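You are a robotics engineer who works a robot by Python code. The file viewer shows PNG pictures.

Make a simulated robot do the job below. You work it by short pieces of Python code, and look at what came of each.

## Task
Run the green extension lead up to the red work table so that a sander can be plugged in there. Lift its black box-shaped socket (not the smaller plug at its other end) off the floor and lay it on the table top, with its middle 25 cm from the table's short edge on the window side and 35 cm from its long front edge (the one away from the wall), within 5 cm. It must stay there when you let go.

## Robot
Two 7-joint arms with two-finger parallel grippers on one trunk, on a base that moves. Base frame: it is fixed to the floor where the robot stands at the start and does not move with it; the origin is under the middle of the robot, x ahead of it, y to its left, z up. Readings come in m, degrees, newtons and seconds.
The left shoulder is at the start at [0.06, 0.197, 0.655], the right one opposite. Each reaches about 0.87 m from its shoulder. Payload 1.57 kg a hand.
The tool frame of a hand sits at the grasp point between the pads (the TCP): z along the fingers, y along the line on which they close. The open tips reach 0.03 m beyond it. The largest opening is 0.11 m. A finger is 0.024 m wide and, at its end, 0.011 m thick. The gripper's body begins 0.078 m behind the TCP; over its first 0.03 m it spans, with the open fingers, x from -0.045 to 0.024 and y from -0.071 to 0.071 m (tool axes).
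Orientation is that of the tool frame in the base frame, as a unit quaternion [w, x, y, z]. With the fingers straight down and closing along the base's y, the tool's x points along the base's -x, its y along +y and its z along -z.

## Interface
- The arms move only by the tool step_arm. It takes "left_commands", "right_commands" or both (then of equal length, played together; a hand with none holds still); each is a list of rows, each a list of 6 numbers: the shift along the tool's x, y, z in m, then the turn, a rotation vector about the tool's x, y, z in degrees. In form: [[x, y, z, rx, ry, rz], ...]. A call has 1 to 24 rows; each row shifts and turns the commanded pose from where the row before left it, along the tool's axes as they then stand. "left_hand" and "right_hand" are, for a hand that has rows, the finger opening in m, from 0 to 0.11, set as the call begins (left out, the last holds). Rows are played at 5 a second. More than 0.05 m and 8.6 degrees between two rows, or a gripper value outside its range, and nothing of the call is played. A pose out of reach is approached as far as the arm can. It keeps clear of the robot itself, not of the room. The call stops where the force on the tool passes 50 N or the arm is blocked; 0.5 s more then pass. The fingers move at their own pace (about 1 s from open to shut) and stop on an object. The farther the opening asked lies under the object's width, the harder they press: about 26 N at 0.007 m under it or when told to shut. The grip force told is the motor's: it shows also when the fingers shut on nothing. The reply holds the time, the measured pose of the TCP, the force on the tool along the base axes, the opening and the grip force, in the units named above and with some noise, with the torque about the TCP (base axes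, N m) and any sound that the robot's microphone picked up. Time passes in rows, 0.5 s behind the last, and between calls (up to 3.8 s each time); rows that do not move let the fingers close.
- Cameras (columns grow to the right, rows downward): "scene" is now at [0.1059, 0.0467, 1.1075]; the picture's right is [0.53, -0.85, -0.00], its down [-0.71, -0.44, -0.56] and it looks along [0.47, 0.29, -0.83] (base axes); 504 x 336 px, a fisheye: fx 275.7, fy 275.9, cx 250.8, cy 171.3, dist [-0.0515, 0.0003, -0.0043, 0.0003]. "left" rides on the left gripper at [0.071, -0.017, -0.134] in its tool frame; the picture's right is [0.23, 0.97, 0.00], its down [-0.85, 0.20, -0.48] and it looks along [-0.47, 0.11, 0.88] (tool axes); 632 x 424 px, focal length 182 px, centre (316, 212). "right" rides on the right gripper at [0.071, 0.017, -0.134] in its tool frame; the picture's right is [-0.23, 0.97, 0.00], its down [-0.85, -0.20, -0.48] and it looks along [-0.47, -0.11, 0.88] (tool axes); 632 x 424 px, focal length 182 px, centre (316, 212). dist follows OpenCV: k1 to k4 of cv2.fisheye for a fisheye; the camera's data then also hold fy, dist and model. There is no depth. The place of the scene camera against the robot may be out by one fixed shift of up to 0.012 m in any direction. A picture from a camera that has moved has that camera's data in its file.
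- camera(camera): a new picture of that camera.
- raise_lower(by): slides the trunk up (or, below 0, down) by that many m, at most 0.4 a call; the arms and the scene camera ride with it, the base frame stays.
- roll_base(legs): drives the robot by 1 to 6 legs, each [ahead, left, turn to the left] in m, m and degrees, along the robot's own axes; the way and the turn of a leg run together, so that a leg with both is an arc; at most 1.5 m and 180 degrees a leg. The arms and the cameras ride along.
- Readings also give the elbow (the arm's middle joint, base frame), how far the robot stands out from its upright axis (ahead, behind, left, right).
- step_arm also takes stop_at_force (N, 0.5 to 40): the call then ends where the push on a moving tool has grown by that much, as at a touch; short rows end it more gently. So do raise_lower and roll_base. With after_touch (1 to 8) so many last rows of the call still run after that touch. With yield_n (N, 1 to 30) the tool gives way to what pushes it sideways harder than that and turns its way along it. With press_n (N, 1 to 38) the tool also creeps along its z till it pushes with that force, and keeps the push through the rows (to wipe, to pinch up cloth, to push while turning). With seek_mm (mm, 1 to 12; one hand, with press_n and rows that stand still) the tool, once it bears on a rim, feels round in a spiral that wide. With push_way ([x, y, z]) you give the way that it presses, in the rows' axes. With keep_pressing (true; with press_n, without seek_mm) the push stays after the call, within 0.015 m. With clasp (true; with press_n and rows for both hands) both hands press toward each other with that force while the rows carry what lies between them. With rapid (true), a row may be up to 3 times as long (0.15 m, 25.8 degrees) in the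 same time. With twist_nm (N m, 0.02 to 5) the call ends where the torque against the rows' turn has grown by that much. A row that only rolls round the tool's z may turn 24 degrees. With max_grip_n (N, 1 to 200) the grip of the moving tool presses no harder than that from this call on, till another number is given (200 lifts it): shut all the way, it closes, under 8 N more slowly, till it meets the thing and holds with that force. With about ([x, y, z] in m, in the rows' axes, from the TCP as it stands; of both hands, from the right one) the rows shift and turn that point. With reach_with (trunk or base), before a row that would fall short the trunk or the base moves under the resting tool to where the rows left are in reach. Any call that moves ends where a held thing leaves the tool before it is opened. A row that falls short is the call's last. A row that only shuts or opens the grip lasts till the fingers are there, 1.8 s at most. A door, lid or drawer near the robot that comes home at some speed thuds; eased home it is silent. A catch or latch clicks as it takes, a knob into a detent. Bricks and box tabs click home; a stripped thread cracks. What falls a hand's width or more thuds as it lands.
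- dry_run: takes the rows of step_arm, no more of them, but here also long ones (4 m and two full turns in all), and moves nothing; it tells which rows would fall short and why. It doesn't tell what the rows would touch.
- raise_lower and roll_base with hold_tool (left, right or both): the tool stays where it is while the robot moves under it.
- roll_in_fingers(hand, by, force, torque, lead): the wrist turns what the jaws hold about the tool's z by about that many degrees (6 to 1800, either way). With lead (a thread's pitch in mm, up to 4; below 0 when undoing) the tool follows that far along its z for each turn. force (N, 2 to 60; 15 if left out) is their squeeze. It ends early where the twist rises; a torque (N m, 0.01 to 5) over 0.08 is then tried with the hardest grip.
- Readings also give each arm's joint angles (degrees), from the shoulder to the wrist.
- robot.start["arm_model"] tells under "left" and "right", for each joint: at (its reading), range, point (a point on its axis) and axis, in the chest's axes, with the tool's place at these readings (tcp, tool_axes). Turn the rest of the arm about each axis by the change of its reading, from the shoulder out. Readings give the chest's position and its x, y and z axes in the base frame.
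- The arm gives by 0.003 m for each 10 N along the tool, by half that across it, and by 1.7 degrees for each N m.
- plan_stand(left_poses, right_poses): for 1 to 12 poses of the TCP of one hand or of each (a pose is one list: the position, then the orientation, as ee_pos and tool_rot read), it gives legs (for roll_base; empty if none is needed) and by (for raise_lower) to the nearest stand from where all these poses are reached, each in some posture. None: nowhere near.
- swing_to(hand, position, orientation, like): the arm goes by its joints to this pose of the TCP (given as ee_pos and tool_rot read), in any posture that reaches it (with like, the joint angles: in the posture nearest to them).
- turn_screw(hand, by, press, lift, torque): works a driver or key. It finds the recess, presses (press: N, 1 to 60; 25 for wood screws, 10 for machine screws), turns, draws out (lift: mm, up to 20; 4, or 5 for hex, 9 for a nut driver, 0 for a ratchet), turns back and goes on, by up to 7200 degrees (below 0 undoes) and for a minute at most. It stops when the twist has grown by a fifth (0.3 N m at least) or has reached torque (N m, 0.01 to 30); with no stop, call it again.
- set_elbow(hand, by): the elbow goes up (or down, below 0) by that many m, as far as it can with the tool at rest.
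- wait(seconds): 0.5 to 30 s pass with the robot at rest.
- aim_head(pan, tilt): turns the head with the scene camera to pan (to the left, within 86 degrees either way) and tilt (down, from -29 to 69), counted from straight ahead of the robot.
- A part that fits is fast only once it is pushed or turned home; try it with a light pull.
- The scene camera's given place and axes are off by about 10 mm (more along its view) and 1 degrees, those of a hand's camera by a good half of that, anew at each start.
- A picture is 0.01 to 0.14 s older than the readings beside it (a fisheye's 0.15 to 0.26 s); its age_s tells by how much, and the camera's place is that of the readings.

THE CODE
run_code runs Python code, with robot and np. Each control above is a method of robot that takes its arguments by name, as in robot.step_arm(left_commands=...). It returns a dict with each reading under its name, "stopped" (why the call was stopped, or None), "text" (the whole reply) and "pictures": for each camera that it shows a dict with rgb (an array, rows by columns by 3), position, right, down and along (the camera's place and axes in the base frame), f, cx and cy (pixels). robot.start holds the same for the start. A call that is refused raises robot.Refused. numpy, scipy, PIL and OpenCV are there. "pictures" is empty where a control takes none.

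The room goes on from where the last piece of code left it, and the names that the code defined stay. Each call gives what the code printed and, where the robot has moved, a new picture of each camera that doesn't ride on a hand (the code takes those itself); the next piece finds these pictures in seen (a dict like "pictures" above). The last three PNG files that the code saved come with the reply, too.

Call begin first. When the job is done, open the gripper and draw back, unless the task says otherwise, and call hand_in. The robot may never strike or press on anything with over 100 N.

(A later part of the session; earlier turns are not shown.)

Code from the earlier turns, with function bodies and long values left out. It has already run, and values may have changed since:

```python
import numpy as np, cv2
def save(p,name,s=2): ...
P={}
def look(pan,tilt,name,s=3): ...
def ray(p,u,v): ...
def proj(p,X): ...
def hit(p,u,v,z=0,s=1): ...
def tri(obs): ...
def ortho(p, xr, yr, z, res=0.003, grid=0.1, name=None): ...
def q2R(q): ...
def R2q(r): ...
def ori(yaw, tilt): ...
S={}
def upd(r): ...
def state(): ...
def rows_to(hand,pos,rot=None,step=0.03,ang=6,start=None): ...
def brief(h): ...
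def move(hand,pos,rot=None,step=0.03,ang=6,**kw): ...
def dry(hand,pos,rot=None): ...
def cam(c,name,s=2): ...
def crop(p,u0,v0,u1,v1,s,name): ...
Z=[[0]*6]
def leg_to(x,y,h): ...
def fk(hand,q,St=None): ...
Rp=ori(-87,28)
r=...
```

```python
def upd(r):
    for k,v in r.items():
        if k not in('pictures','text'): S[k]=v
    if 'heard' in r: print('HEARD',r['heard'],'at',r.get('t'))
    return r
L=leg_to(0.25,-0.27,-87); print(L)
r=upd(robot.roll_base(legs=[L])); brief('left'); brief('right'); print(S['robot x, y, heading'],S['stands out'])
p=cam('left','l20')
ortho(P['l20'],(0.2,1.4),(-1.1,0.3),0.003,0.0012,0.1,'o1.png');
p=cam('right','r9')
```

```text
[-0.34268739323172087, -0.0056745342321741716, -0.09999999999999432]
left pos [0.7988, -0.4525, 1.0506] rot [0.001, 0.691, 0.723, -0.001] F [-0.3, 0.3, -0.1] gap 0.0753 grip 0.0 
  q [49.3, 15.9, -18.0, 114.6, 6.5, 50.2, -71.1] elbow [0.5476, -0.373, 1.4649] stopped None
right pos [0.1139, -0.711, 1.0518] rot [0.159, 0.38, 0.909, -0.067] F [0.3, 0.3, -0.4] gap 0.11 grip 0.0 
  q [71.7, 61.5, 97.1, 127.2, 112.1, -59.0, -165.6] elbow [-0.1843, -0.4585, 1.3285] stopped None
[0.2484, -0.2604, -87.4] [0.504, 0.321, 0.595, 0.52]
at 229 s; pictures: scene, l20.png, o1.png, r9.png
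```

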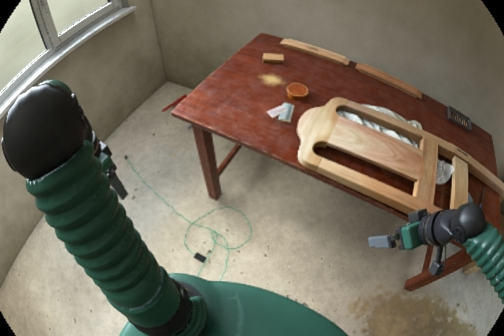

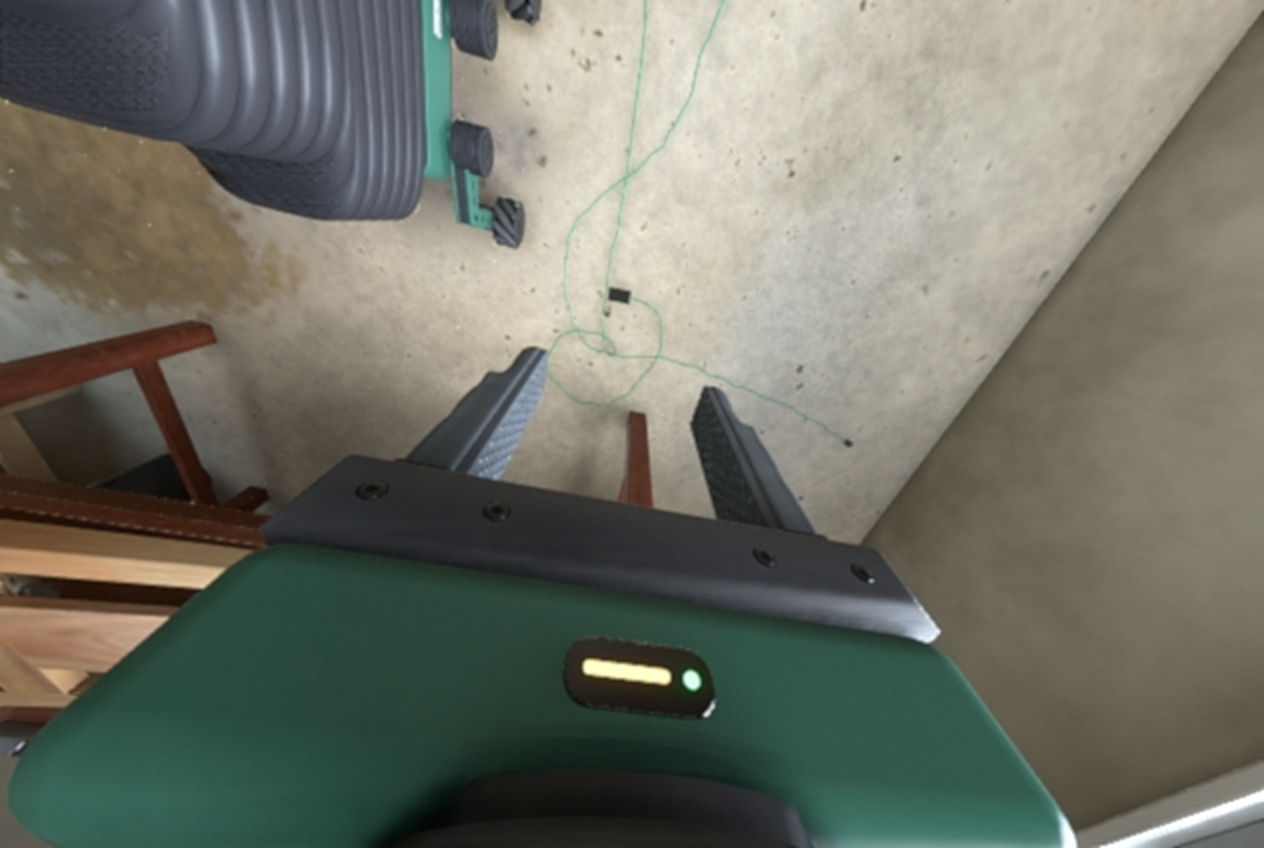

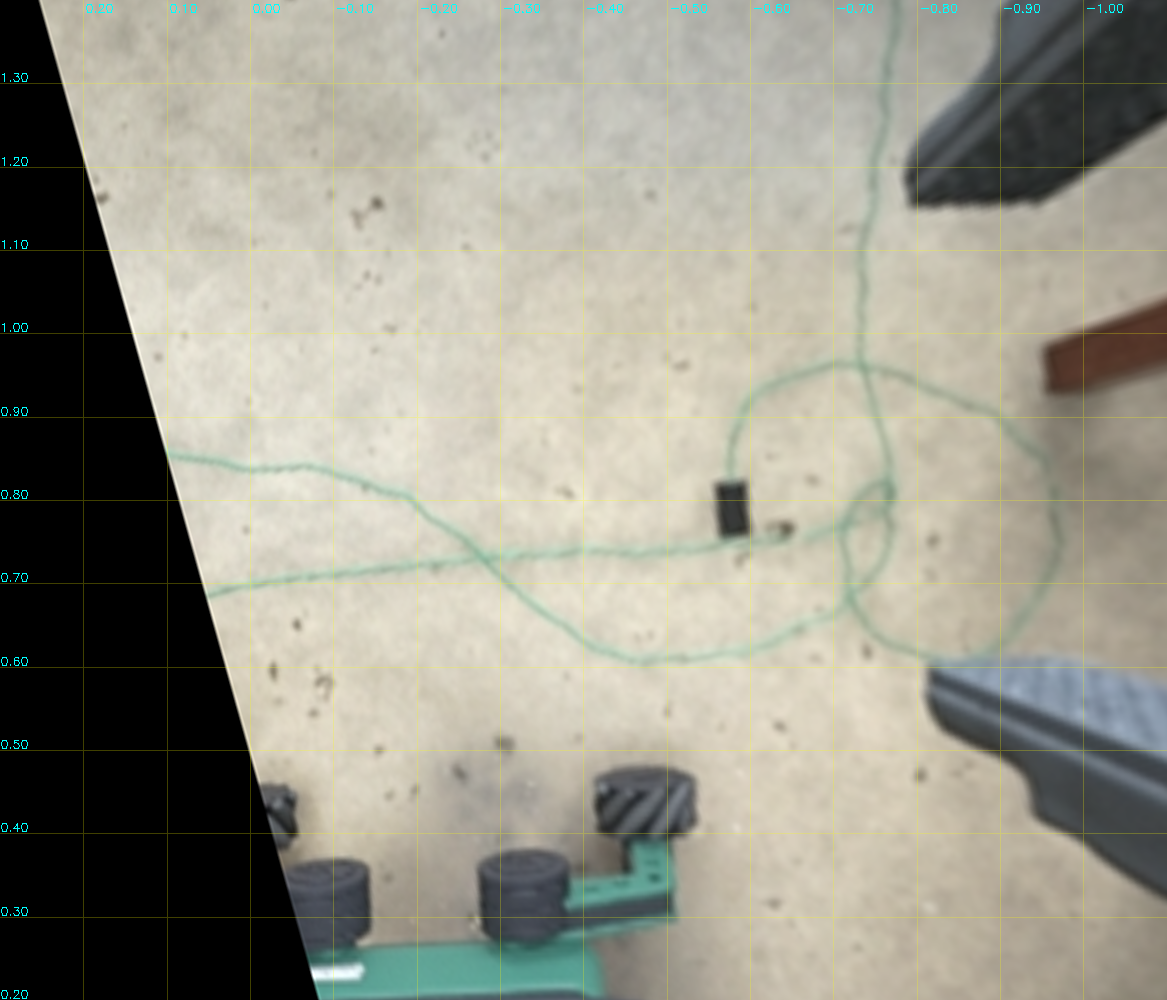

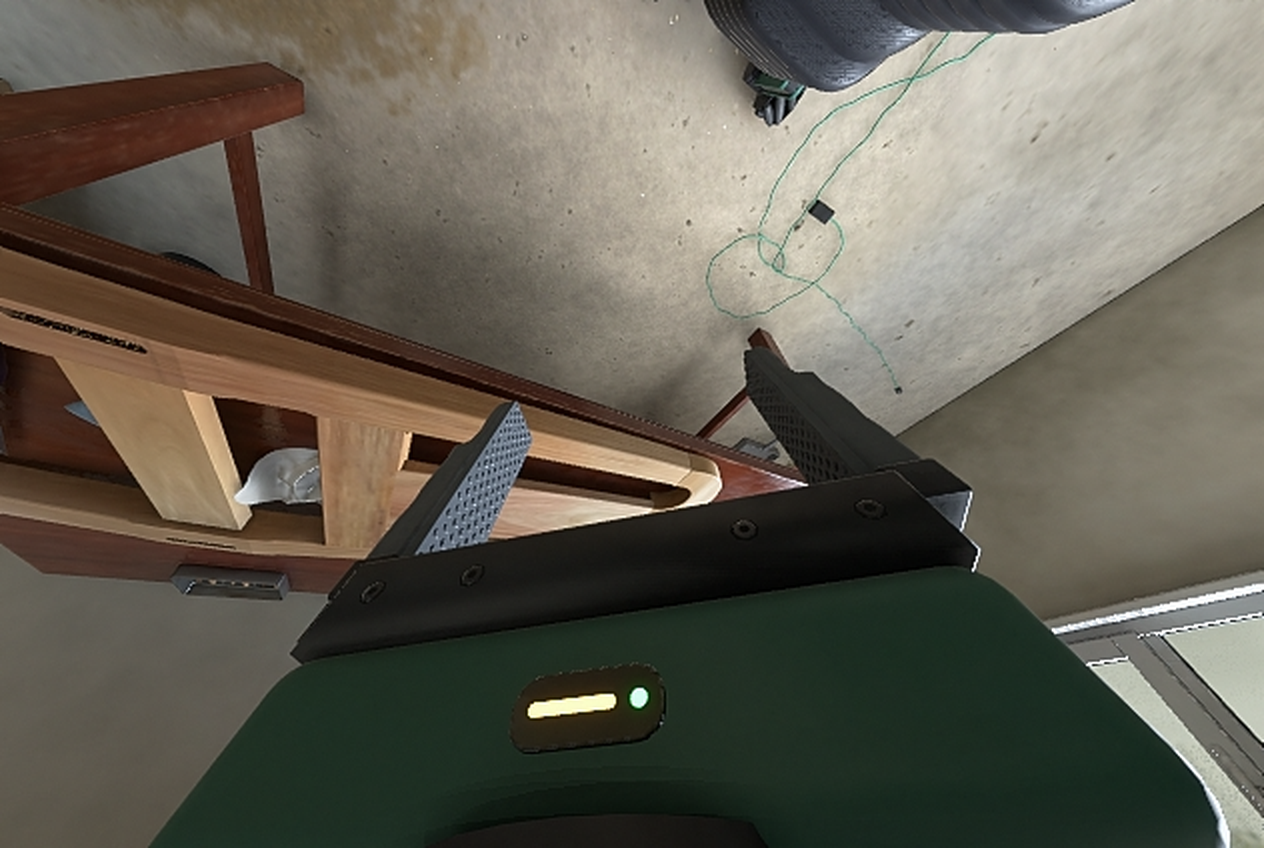

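```python
r=upd(robot.raise_lower(by=-0.3)); r=upd(robot.raise_lower(by=-0.28)); brief('left'); brief('right')
r=dry('left',[0.78,-0.66,0.17],ori(-87,10))
if 'every row' in r['text']:
    move('left',[0.78,-0.66,0.17],ori(-87,10),step=0.02)
    p=cam('left','l21')
    ortho(p,(0.55,1.0),(-1.0,-0.5),0.003,0.0005,0.05,'o1.png');
```

```text
left pos [0.7978, -0.4531, 0.471] rot [0.0, 0.691, 0.723, -0.001] F [1.2, 0.0, -0.3] gap 0.0753 grip 0.0 
  q [49.1, 16.0, -18.1, 114.6, 6.5, 50.3, -71.1] elbow [0.5472, -0.3738, 0.8865] stopped None
right pos [0.1138, -0.7109, 0.471] rot [0.159, 0.38, 0.909, -0.068] F [0.4, -0.6, 0.4] gap 0.11 grip 0.1 
  q [71.6, 61.5, 97.0, 127.0, 112.1, -58.9, -165.7] elbow [-0.1848, -0.4591, 0.7505] stopped None
every row is in reach
left pos [0.7817, -0.661, 0.1684] rot [0.063, 0.686, 0.723, -0.057] F [-0.4, -0.4, 0.3] gap 0.0753 grip 0.1 
  q [44.0, 67.6, 0.1, 89.8, 23.2, 16.7, -65.6] elbow [0.6679, -0.5154, 0.6821] stopped None
at 241 s; pictures: scene, l21.png, o1.png
```

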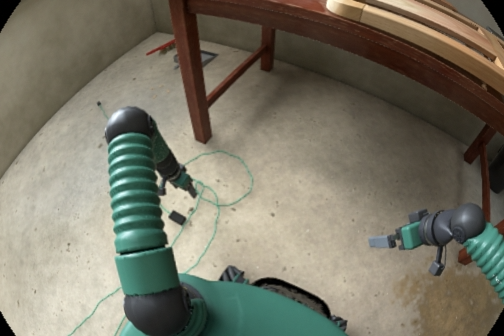

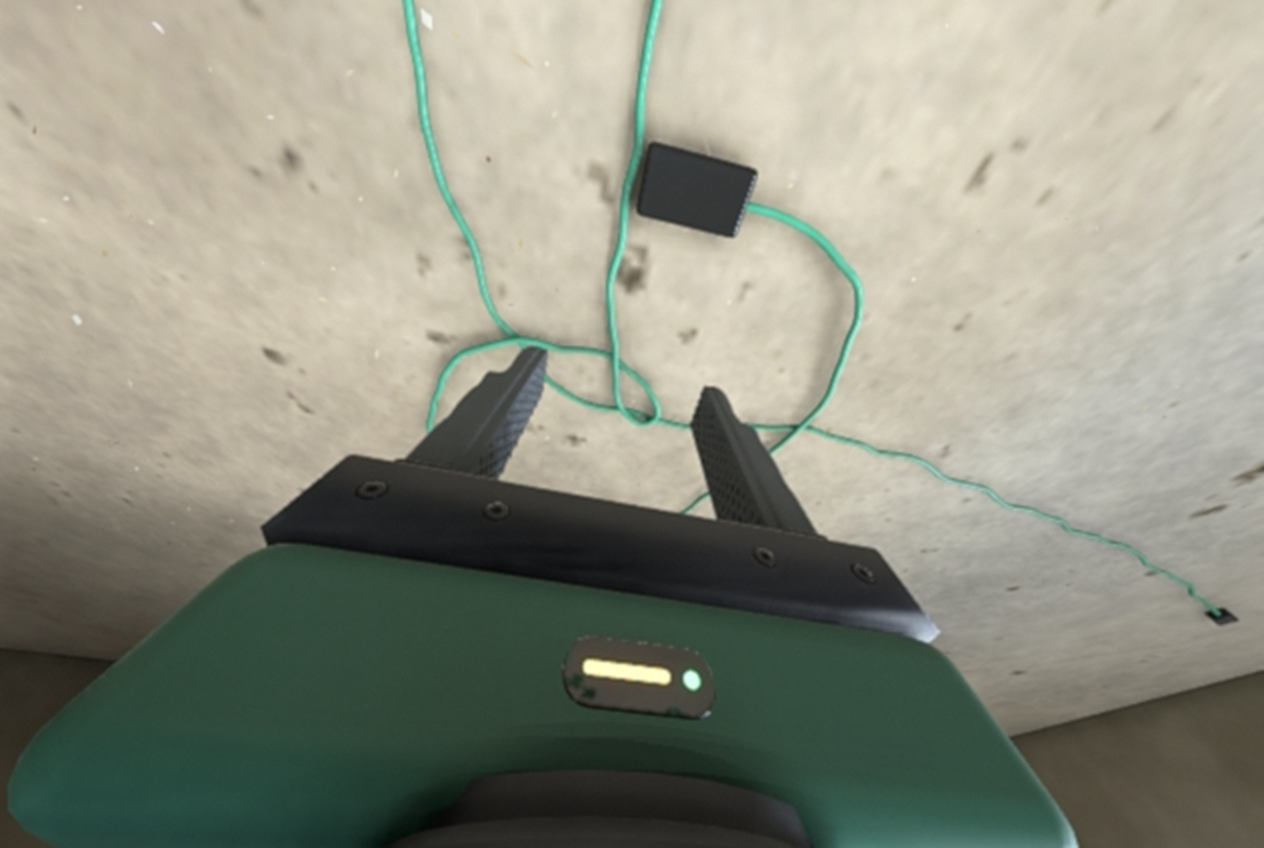

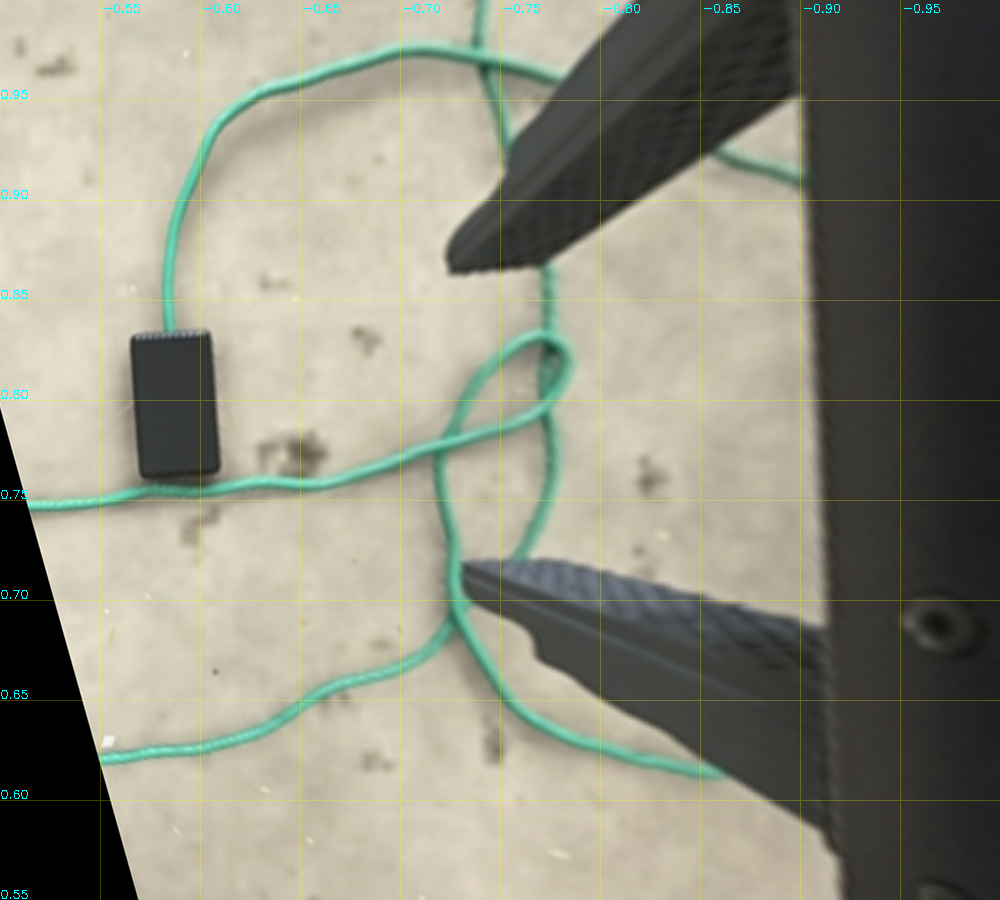

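```python
Rg=ori(-176,0)
r=dry('left',[0.81,-0.586,0.12],Rg)
if 'every row' in r['text']:
    move('left',[0.81,-0.586,0.12],Rg,step=0.015,ang=5)
    p=cam('left','l22')
    ortho(p,(0.70,0.90),(-0.70,-0.48),0.026,0.00025,0.02,'o1.png');
    dry('left',[0.81,-0.586,0.03],Rg)
```

```text
every row is in reach
left pos [0.8099, -0.5841, 0.1198] rot [0.002, 0.999, 0.034, 0.0] F [1.0, 0.5, -0.3] gap 0.0753 grip 0.0 
  q [55.0, 75.6, 6.7, 84.0, -17.3, 21.1, -126.1] elbow [0.7098, -0.4762, 0.6438] stopped None
every row is in reach
at 246 s; pictures: scene, l22.png, o1.png
```

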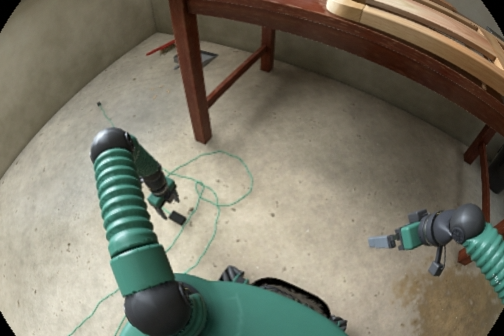

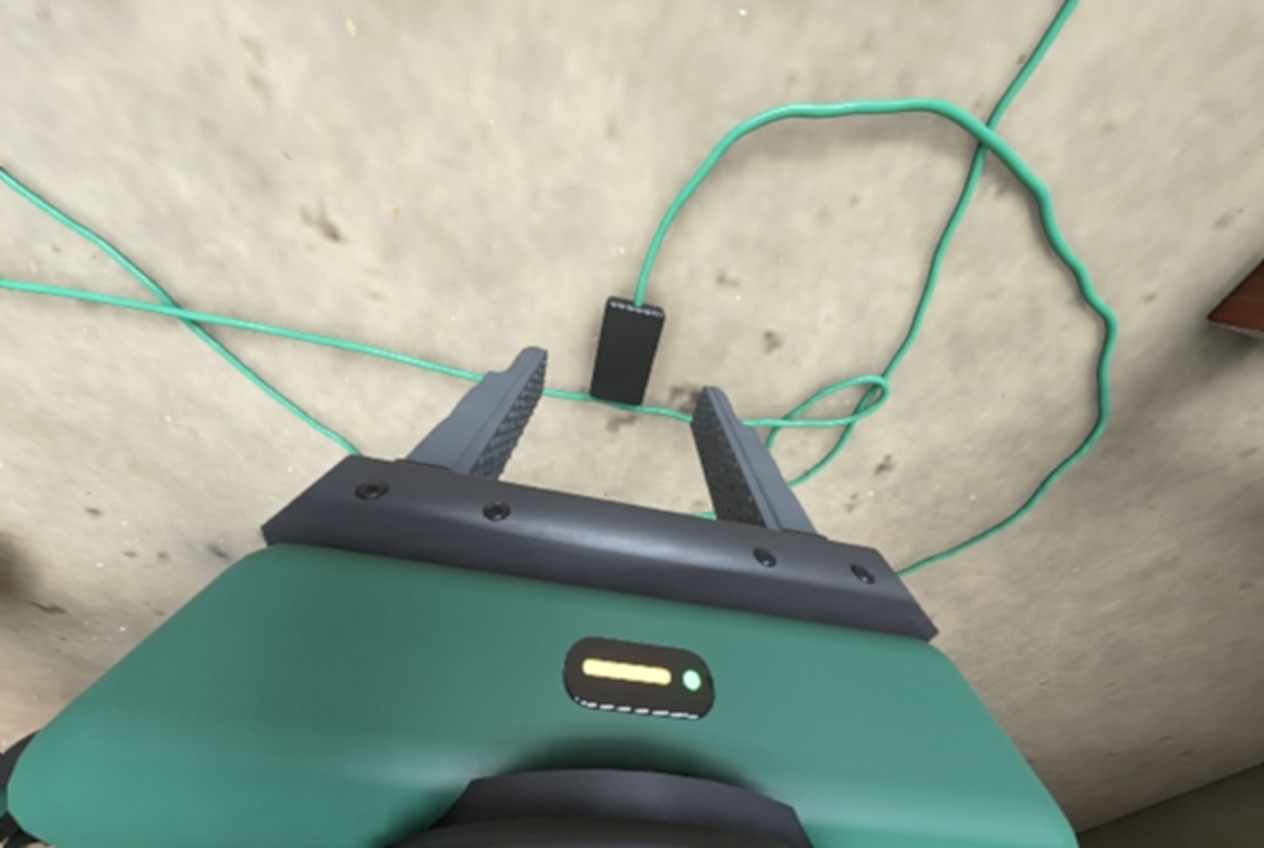

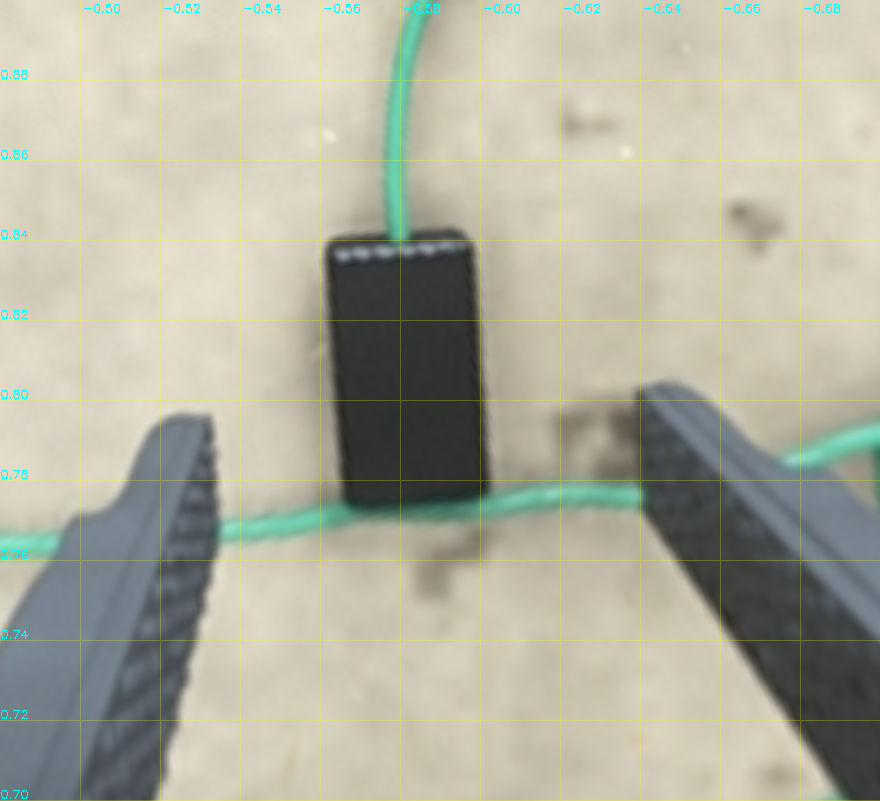

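```python
move('left',[0.818,-0.587,0.05],Rg,step=0.012)
move('left',[0.818,-0.587,0.0335],Rg,step=0.003,stop_at_force=4)
r=upd(robot.step_arm(left_commands=Z*7,left_hand=0.0)); brief('left')
p=cam('left','l23')
g2=np.array(S['left_ee_pos'])
move('left',g2+[0,0,0.012],Rg,step=0.004)
def meanF(sec=30):
    r=upd(robot.wait(seconds=sec)); print('mean F',r['left_mean force'],r['right_mean force'],'z',r['left_ee_pos']); return np.array(r['left_mean force'])
meanF(25)
p=cam('left','l24')
```

```text
left pos [0.8169, -0.5878, 0.0506] rot [-0.001, 0.999, 0.034, 0.002] F [0.0, 0.5, 0.7] gap 0.0753 grip 0.0 
  q [54.7, 88.9, 6.8, 69.2, -18.2, 22.8, -126.6] elbow [0.7074, -0.4786, 0.5693] stopped None
left pos [0.8174, -0.587, 0.0326] rot [0.0, 0.999, 0.033, -0.004] F [1.0, -0.5, 0.5] gap 0.0753 grip 0.0 
  q [55.4, 92.7, 7.7, 64.6, -18.4, 24.0, -127.7] elbow [0.7066, -0.4714, 0.5472] stopped None
left pos [0.8173, -0.5869, 0.0331] rot [0.002, 0.999, 0.034, -0.003] F [-0.4, -0.5, 0.5] gap 0.0389 grip 25.9 
  q [55.5, 92.5, 7.7, 65.1, -18.4, 23.4, -127.7] elbow [0.709, -0.4782, 0.5485] stopped None
left pos [0.8189, -0.5872, 0.0464] rot [0.0, 0.999, 0.038, 0.001] F [0.2, -0.5, -0.5] gap 0.0389 grip 26.3 
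  q [54.9, 90.2, 7.0, 67.7, -18.3, 23.0, -126.4] elbow [0.7089, -0.4788, 0.5613] stopped None
mean F [0.05, 0.04, -0.62] [-0.03, -0.01, 0.01] z [0.8191, -0.5873, 0.0463]
at 277 s; pictures: scene, l23.png, l24.png
```

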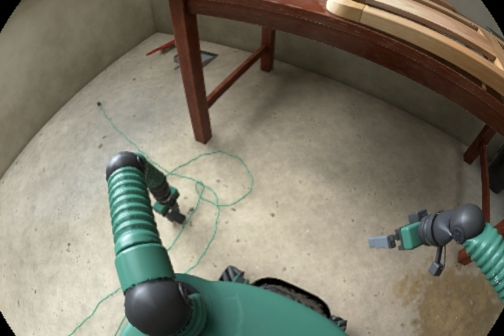

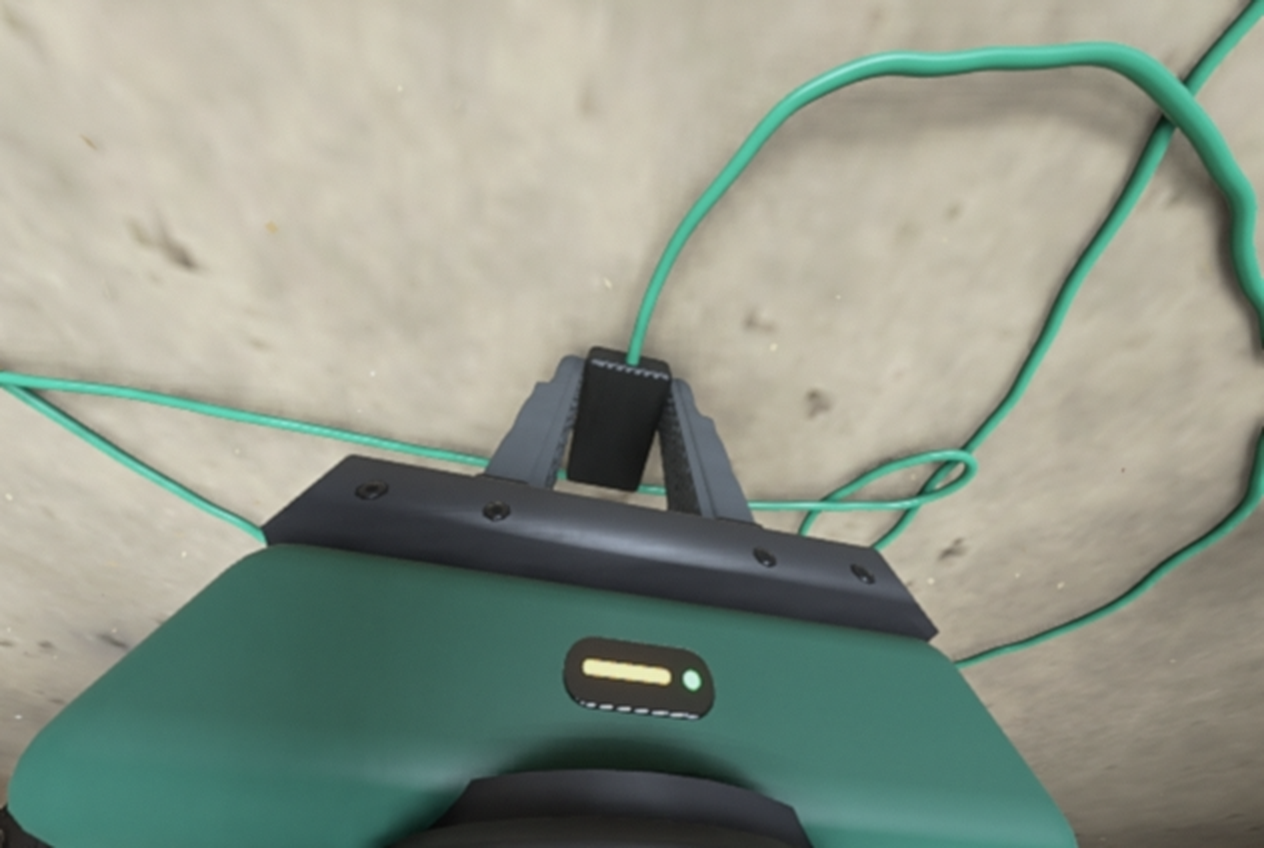

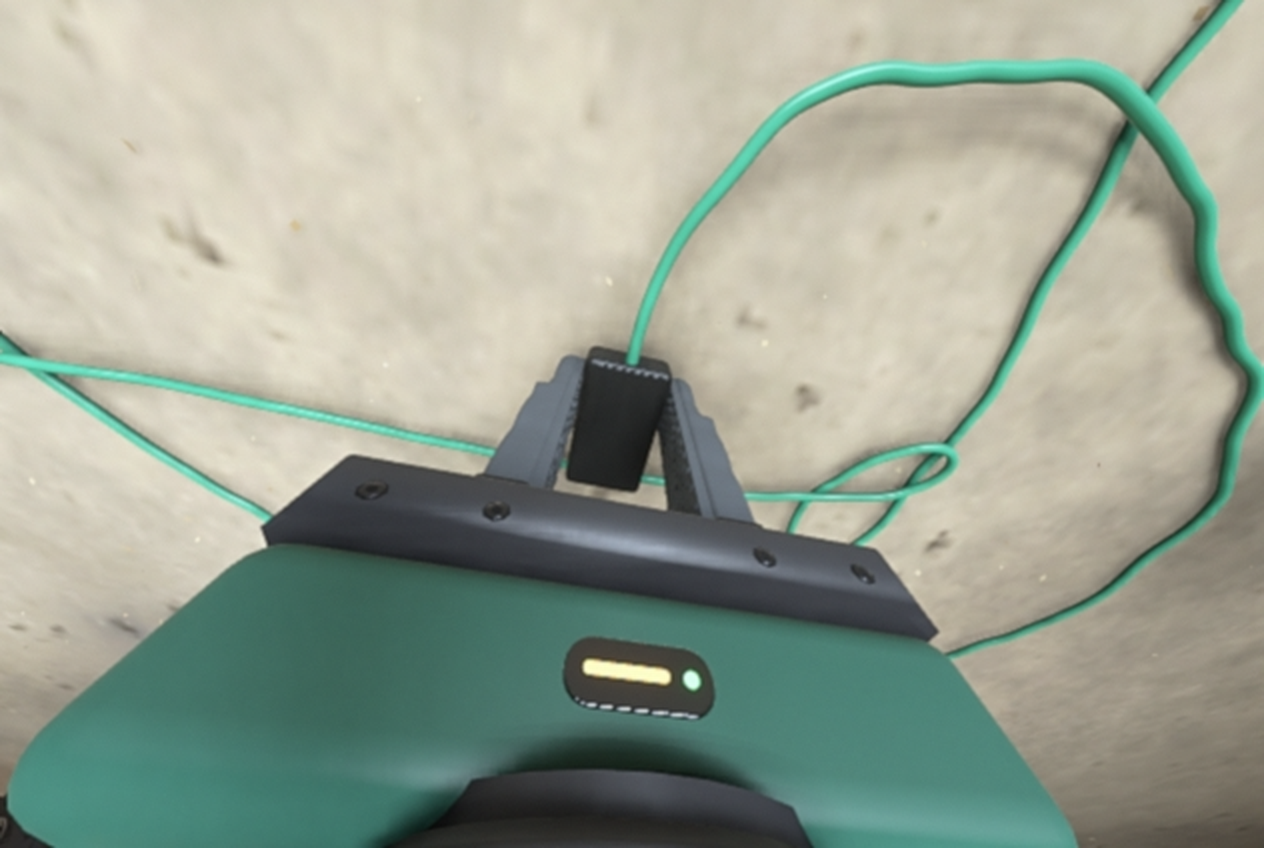

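```python
move('left',[0.76,-0.60,0.42],ori(-100,0),step=0.012,ang=3)
p=cam('scene','a17',3)
r=upd(robot.raise_lower(by=0.33)); r=upd(robot.raise_lower(by=0.33)); brief('left'); brief('right')
meanF(25)
p=cam('left','l25')
p=cam('right','r10')
```

```text
left pos [0.7586, -0.5993, 0.4196] rot [-0.003, 0.768, 0.641, 0.002] F [0.2, -0.3, -0.2] gap 0.0389 grip 26.3 
  q [34.2, 28.4, -12.2, 105.9, 7.8, 46.7, -63.4] elbow [0.5615, -0.4473, 0.8521] stopped None
left pos [0.7587, -0.6005, 1.0787] rot [-0.002, 0.768, 0.641, 0.001] F [0.1, -0.4, -1.0] gap 0.0389 grip 26.2 
  q [34.2, 28.2, -12.3, 105.9, 7.9, 46.8, -63.5] elbow [0.5634, -0.4483, 1.5115] stopped None
right pos [0.1138, -0.7113, 1.1316] rot [0.159, 0.38, 0.909, -0.066] F [-0.6, 0.1, 0.1] gap 0.11 grip 0.0 
  q [72.0, 61.4, 97.6, 127.1, 112.5, -59.3, -165.8] elbow [-0.1866, -0.4571, 1.408] stopped None
mean F [0.02, 0.02, -1.01] [0.01, 0.05, -0.04] z [0.7586, -0.6006, 1.0792]
at 319 s; pictures: scene, a17.png, l25.png, r10.png
```

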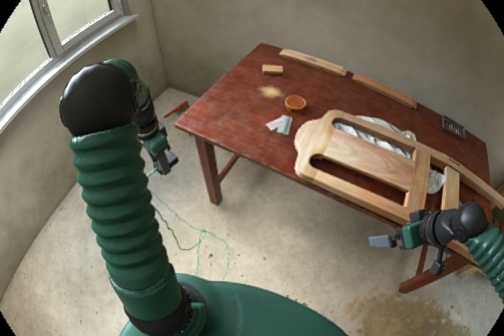

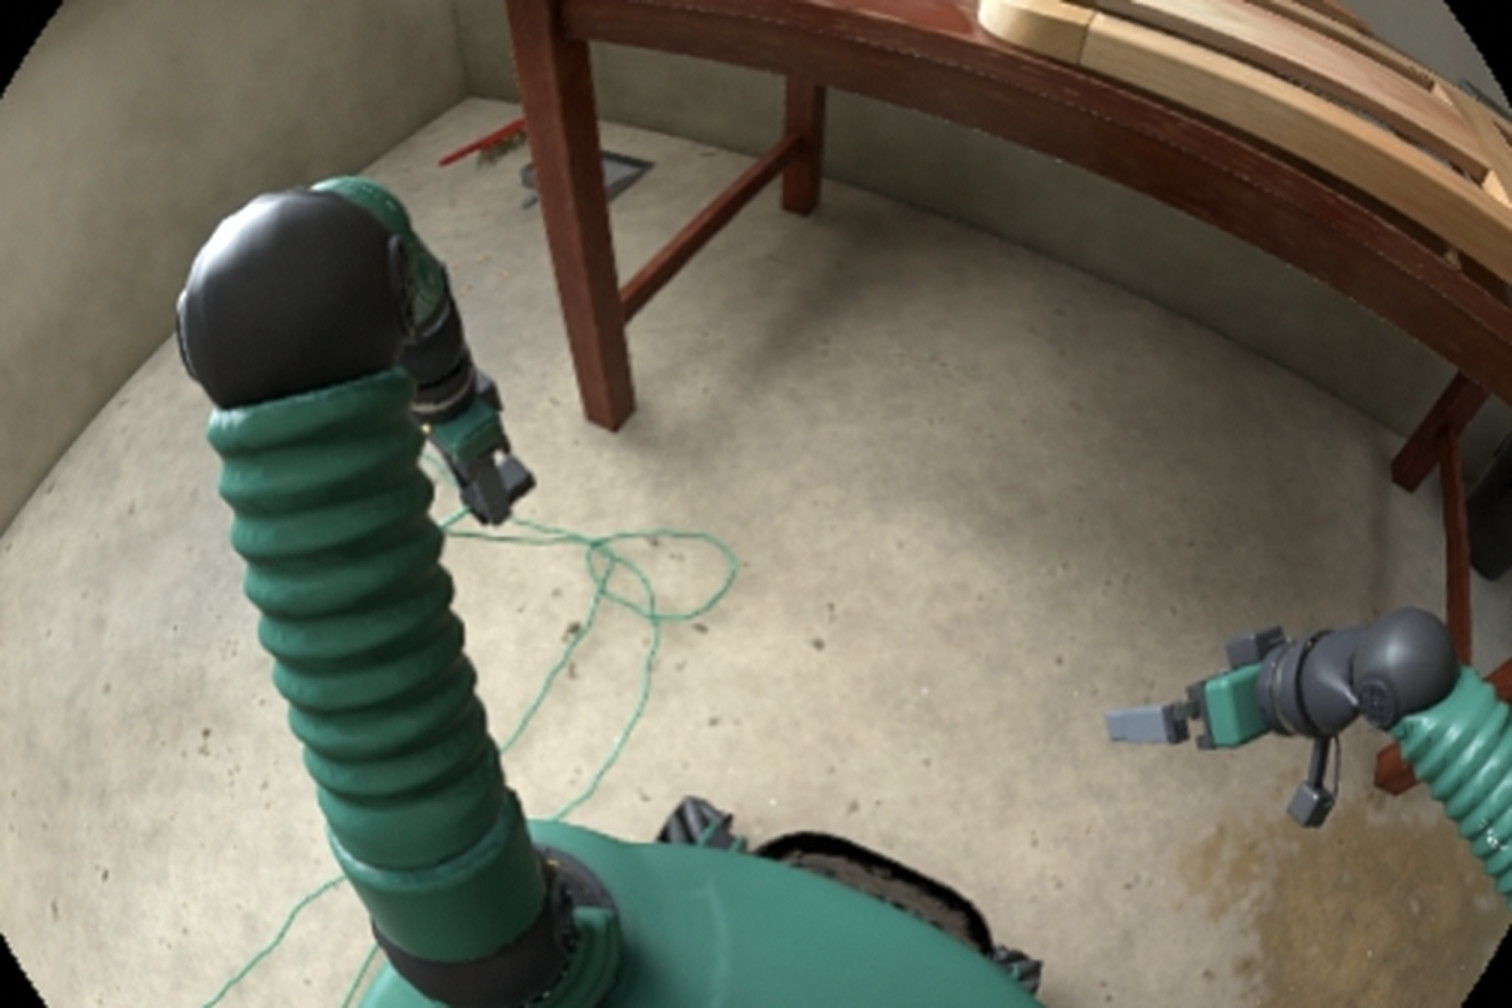

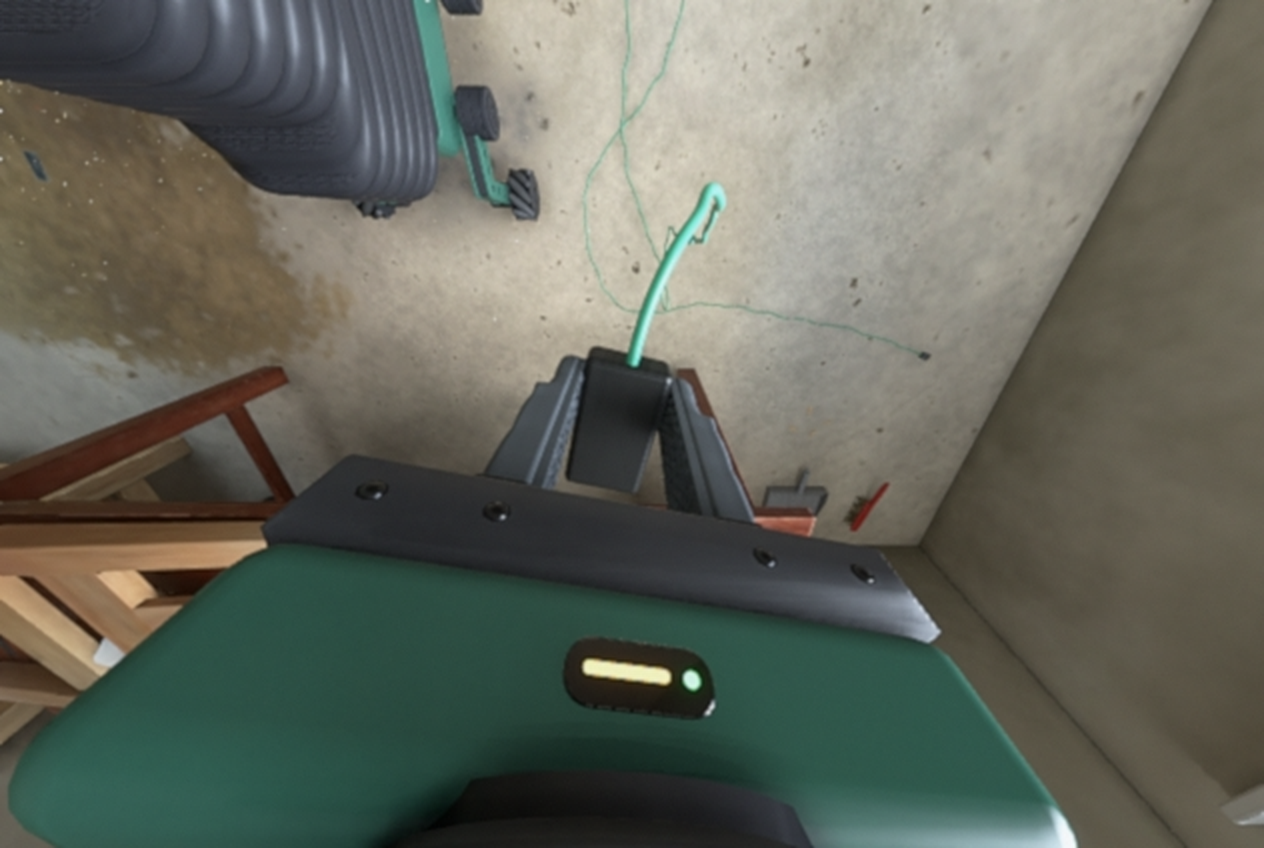

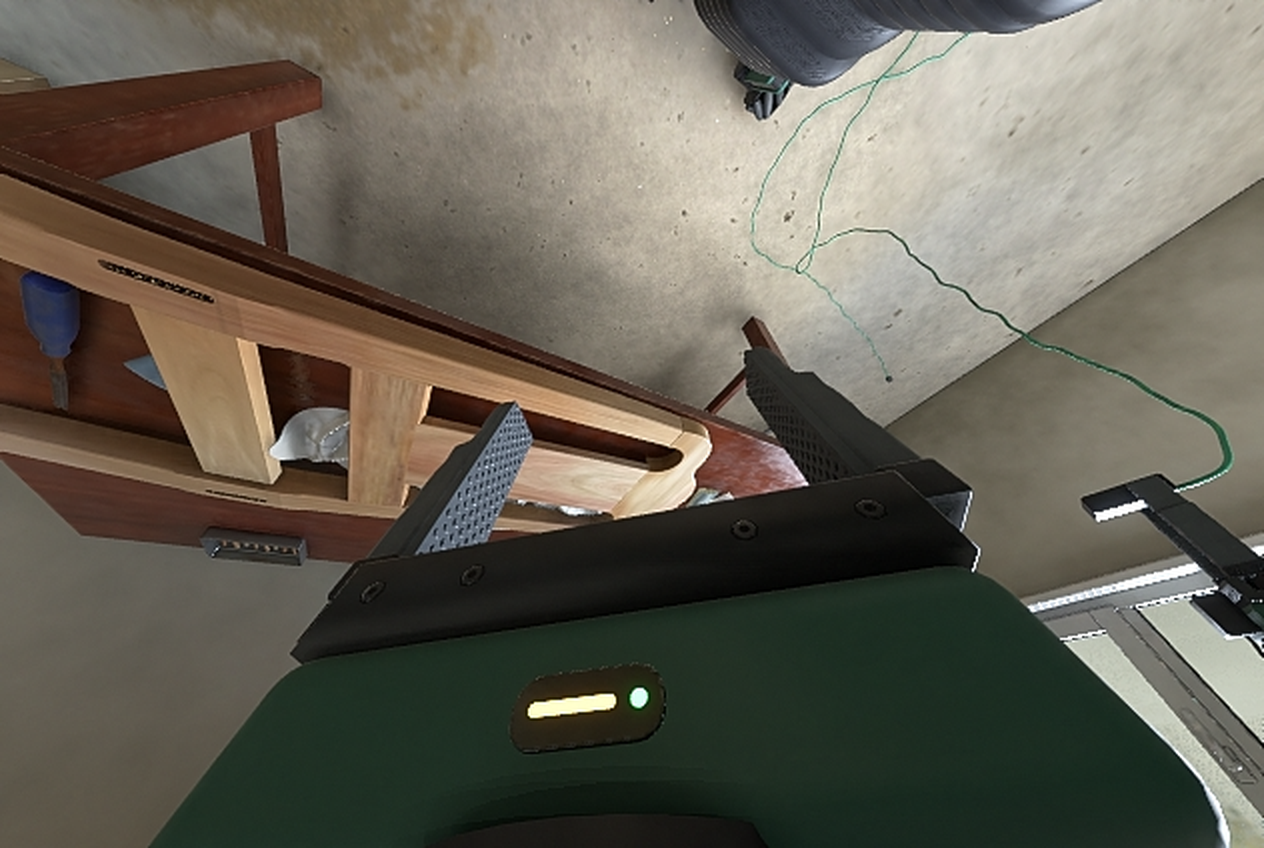

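```python
state()
def drypath(hand,poses):
    prev=(np.array(S[hand+'_ee_pos']),q2R(S[hand+'_tool_rot'])); rows=[]
    for pos,rot in poses:
        rows+=rows_to(hand,pos,rot,0.25,30,start=prev); prev=(np.array(pos),rot)
    r=robot.dry_run(**{hand+'_commands':rows}); print(len(rows),r['text']); return 'every row' in r['text']
H=np.array([0.42,-0.78,1.05]); yawH=-110
RL=ori(yawH,90); zl=RL.apply([0,0,1])
drypath('left',[(H,RL),(H-0.08*zl,RL),(H-0.08*zl+[0,0,-0.04],ori(yawH,115)),(H+[0,0,-0.01],ori(yawH,115))])
TR=H+0.021*zl+[0,0,0.056]
print(TR)
drypath('right',[(TR+[0,0,0.08],ori(yawH,0)),(TR,ori(yawH,0)),(TR,ori(yawH+90,0)),(TR,ori(yawH+180,0))])
drypath('right',[([0.15,-0.72,1.2],ori(yawH,0)),([0.15,-0.72,1.2],ori(yawH-90,0)),([0.15,-0.72,1.2],ori(yawH-180,0)),(TR+[0,0,0.08],ori(yawH-180,0)),(TR,ori(yawH-180,0)),(TR,ori(yawH-90,0)),(TR,ori(yawH,0))])
```

```text
7 every row is in reach
[ 0.4128 -0.7997  1.106 ]
12 right hand would fall short: row 8, 9, 10, 11, 12 (row 8: joint 7 at its end (1 is at the shoulder); short by 0.0 m and 17.0 degrees; another posture of the arm reaches the last pose; with reach_with the robot looks for a place from which the rows are in reach)
22 every row is in reach
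at 319 s; pictures: scene
```

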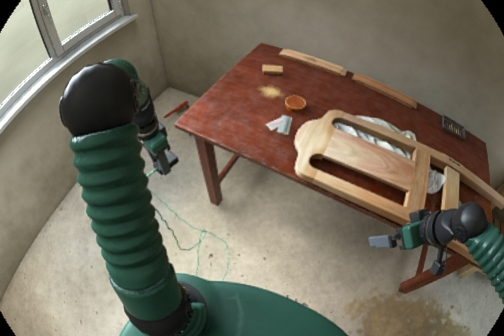

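```python
move('right',[0.12,-0.72,1.2],ori(yawH,0),step=0.02,ang=5)
move('right',[0.12,-0.72,1.2],ori(yawH-90,0),step=0.02,ang=6)
move('right',[0.12,-0.72,1.2],ori(yawH-180,0),step=0.02,ang=6)
move('left',H,RL,step=0.012,ang=3)
if drypath('right',[(TR+[0,0,0.08],ori(yawH-180,0))]):
    move('right',TR+[0,0,0.08],ori(yawH-180,0),step=0.02,right_hand=0.075)
p=cam('right','r11')
p=cam('left','l26')
p=look(10,55,'a18',3)
```

```text
right pos [0.1185, -0.7177, 1.1978] rot [-0.002, 0.818, 0.575, -0.001] F [-0.1, 0.1, -0.6] gap 0.11 grip 0.1 
  q [54.6, 41.7, 87.3, 104.9, 136.9, -77.2, -113.9] elbow [-0.0857, -0.4871, 1.4861] stopped None
right pos [0.1233, -0.7222, 1.202] rot [-0.001, 0.984, -0.176, 0.002] F [-0.3, -0.5, -0.3] gap 0.11 grip 0.2 
  q [51.0, 30.8, 75.9, 103.7, 148.6, -70.8, -33.0] elbow [-0.0468, -0.4648, 1.5192] stopped None
right pos [0.1178, -0.718, 1.201] rot [-0.001, -0.574, 0.819, -0.003] F [1.2, 0.2, 0.8] gap 0.11 grip 0.1 
  q [51.7, 29.0, 74.9, 104.6, 149.9, -69.5, 55.2] elbow [-0.0421, -0.4604, 1.5223] stopped None
left pos [0.4202, -0.7802, 1.0495] rot [-0.408, -0.579, -0.404, 0.579] F [0.0, 0.4, -1.4] gap 0.0389 grip 26.2 
  q [-8.3, 66.9, -15.2, 131.3, 158.8, 111.5, -173.4] elbow [0.4272, -0.6085, 1.3435] stopped None
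2 every row is in reach
right pos [0.4144, -0.8007, 1.1839] rot [0.0, -0.574, 0.819, 0.001] F [0.6, -0.2, 1.2] gap 0.0755 grip 0.1 
  q [-20.9, 63.1, 53.5, 32.9, 133.9, -95.2, 69.6] elbow [0.1937, -0.5842, 1.3759] stopped None
a18 [ 0.2718 -0.3796  1.7102] [ 0.1253 -0.5578 -0.8205]
at 343 s; pictures: scene, r11.png, l26.png, a18.png
```

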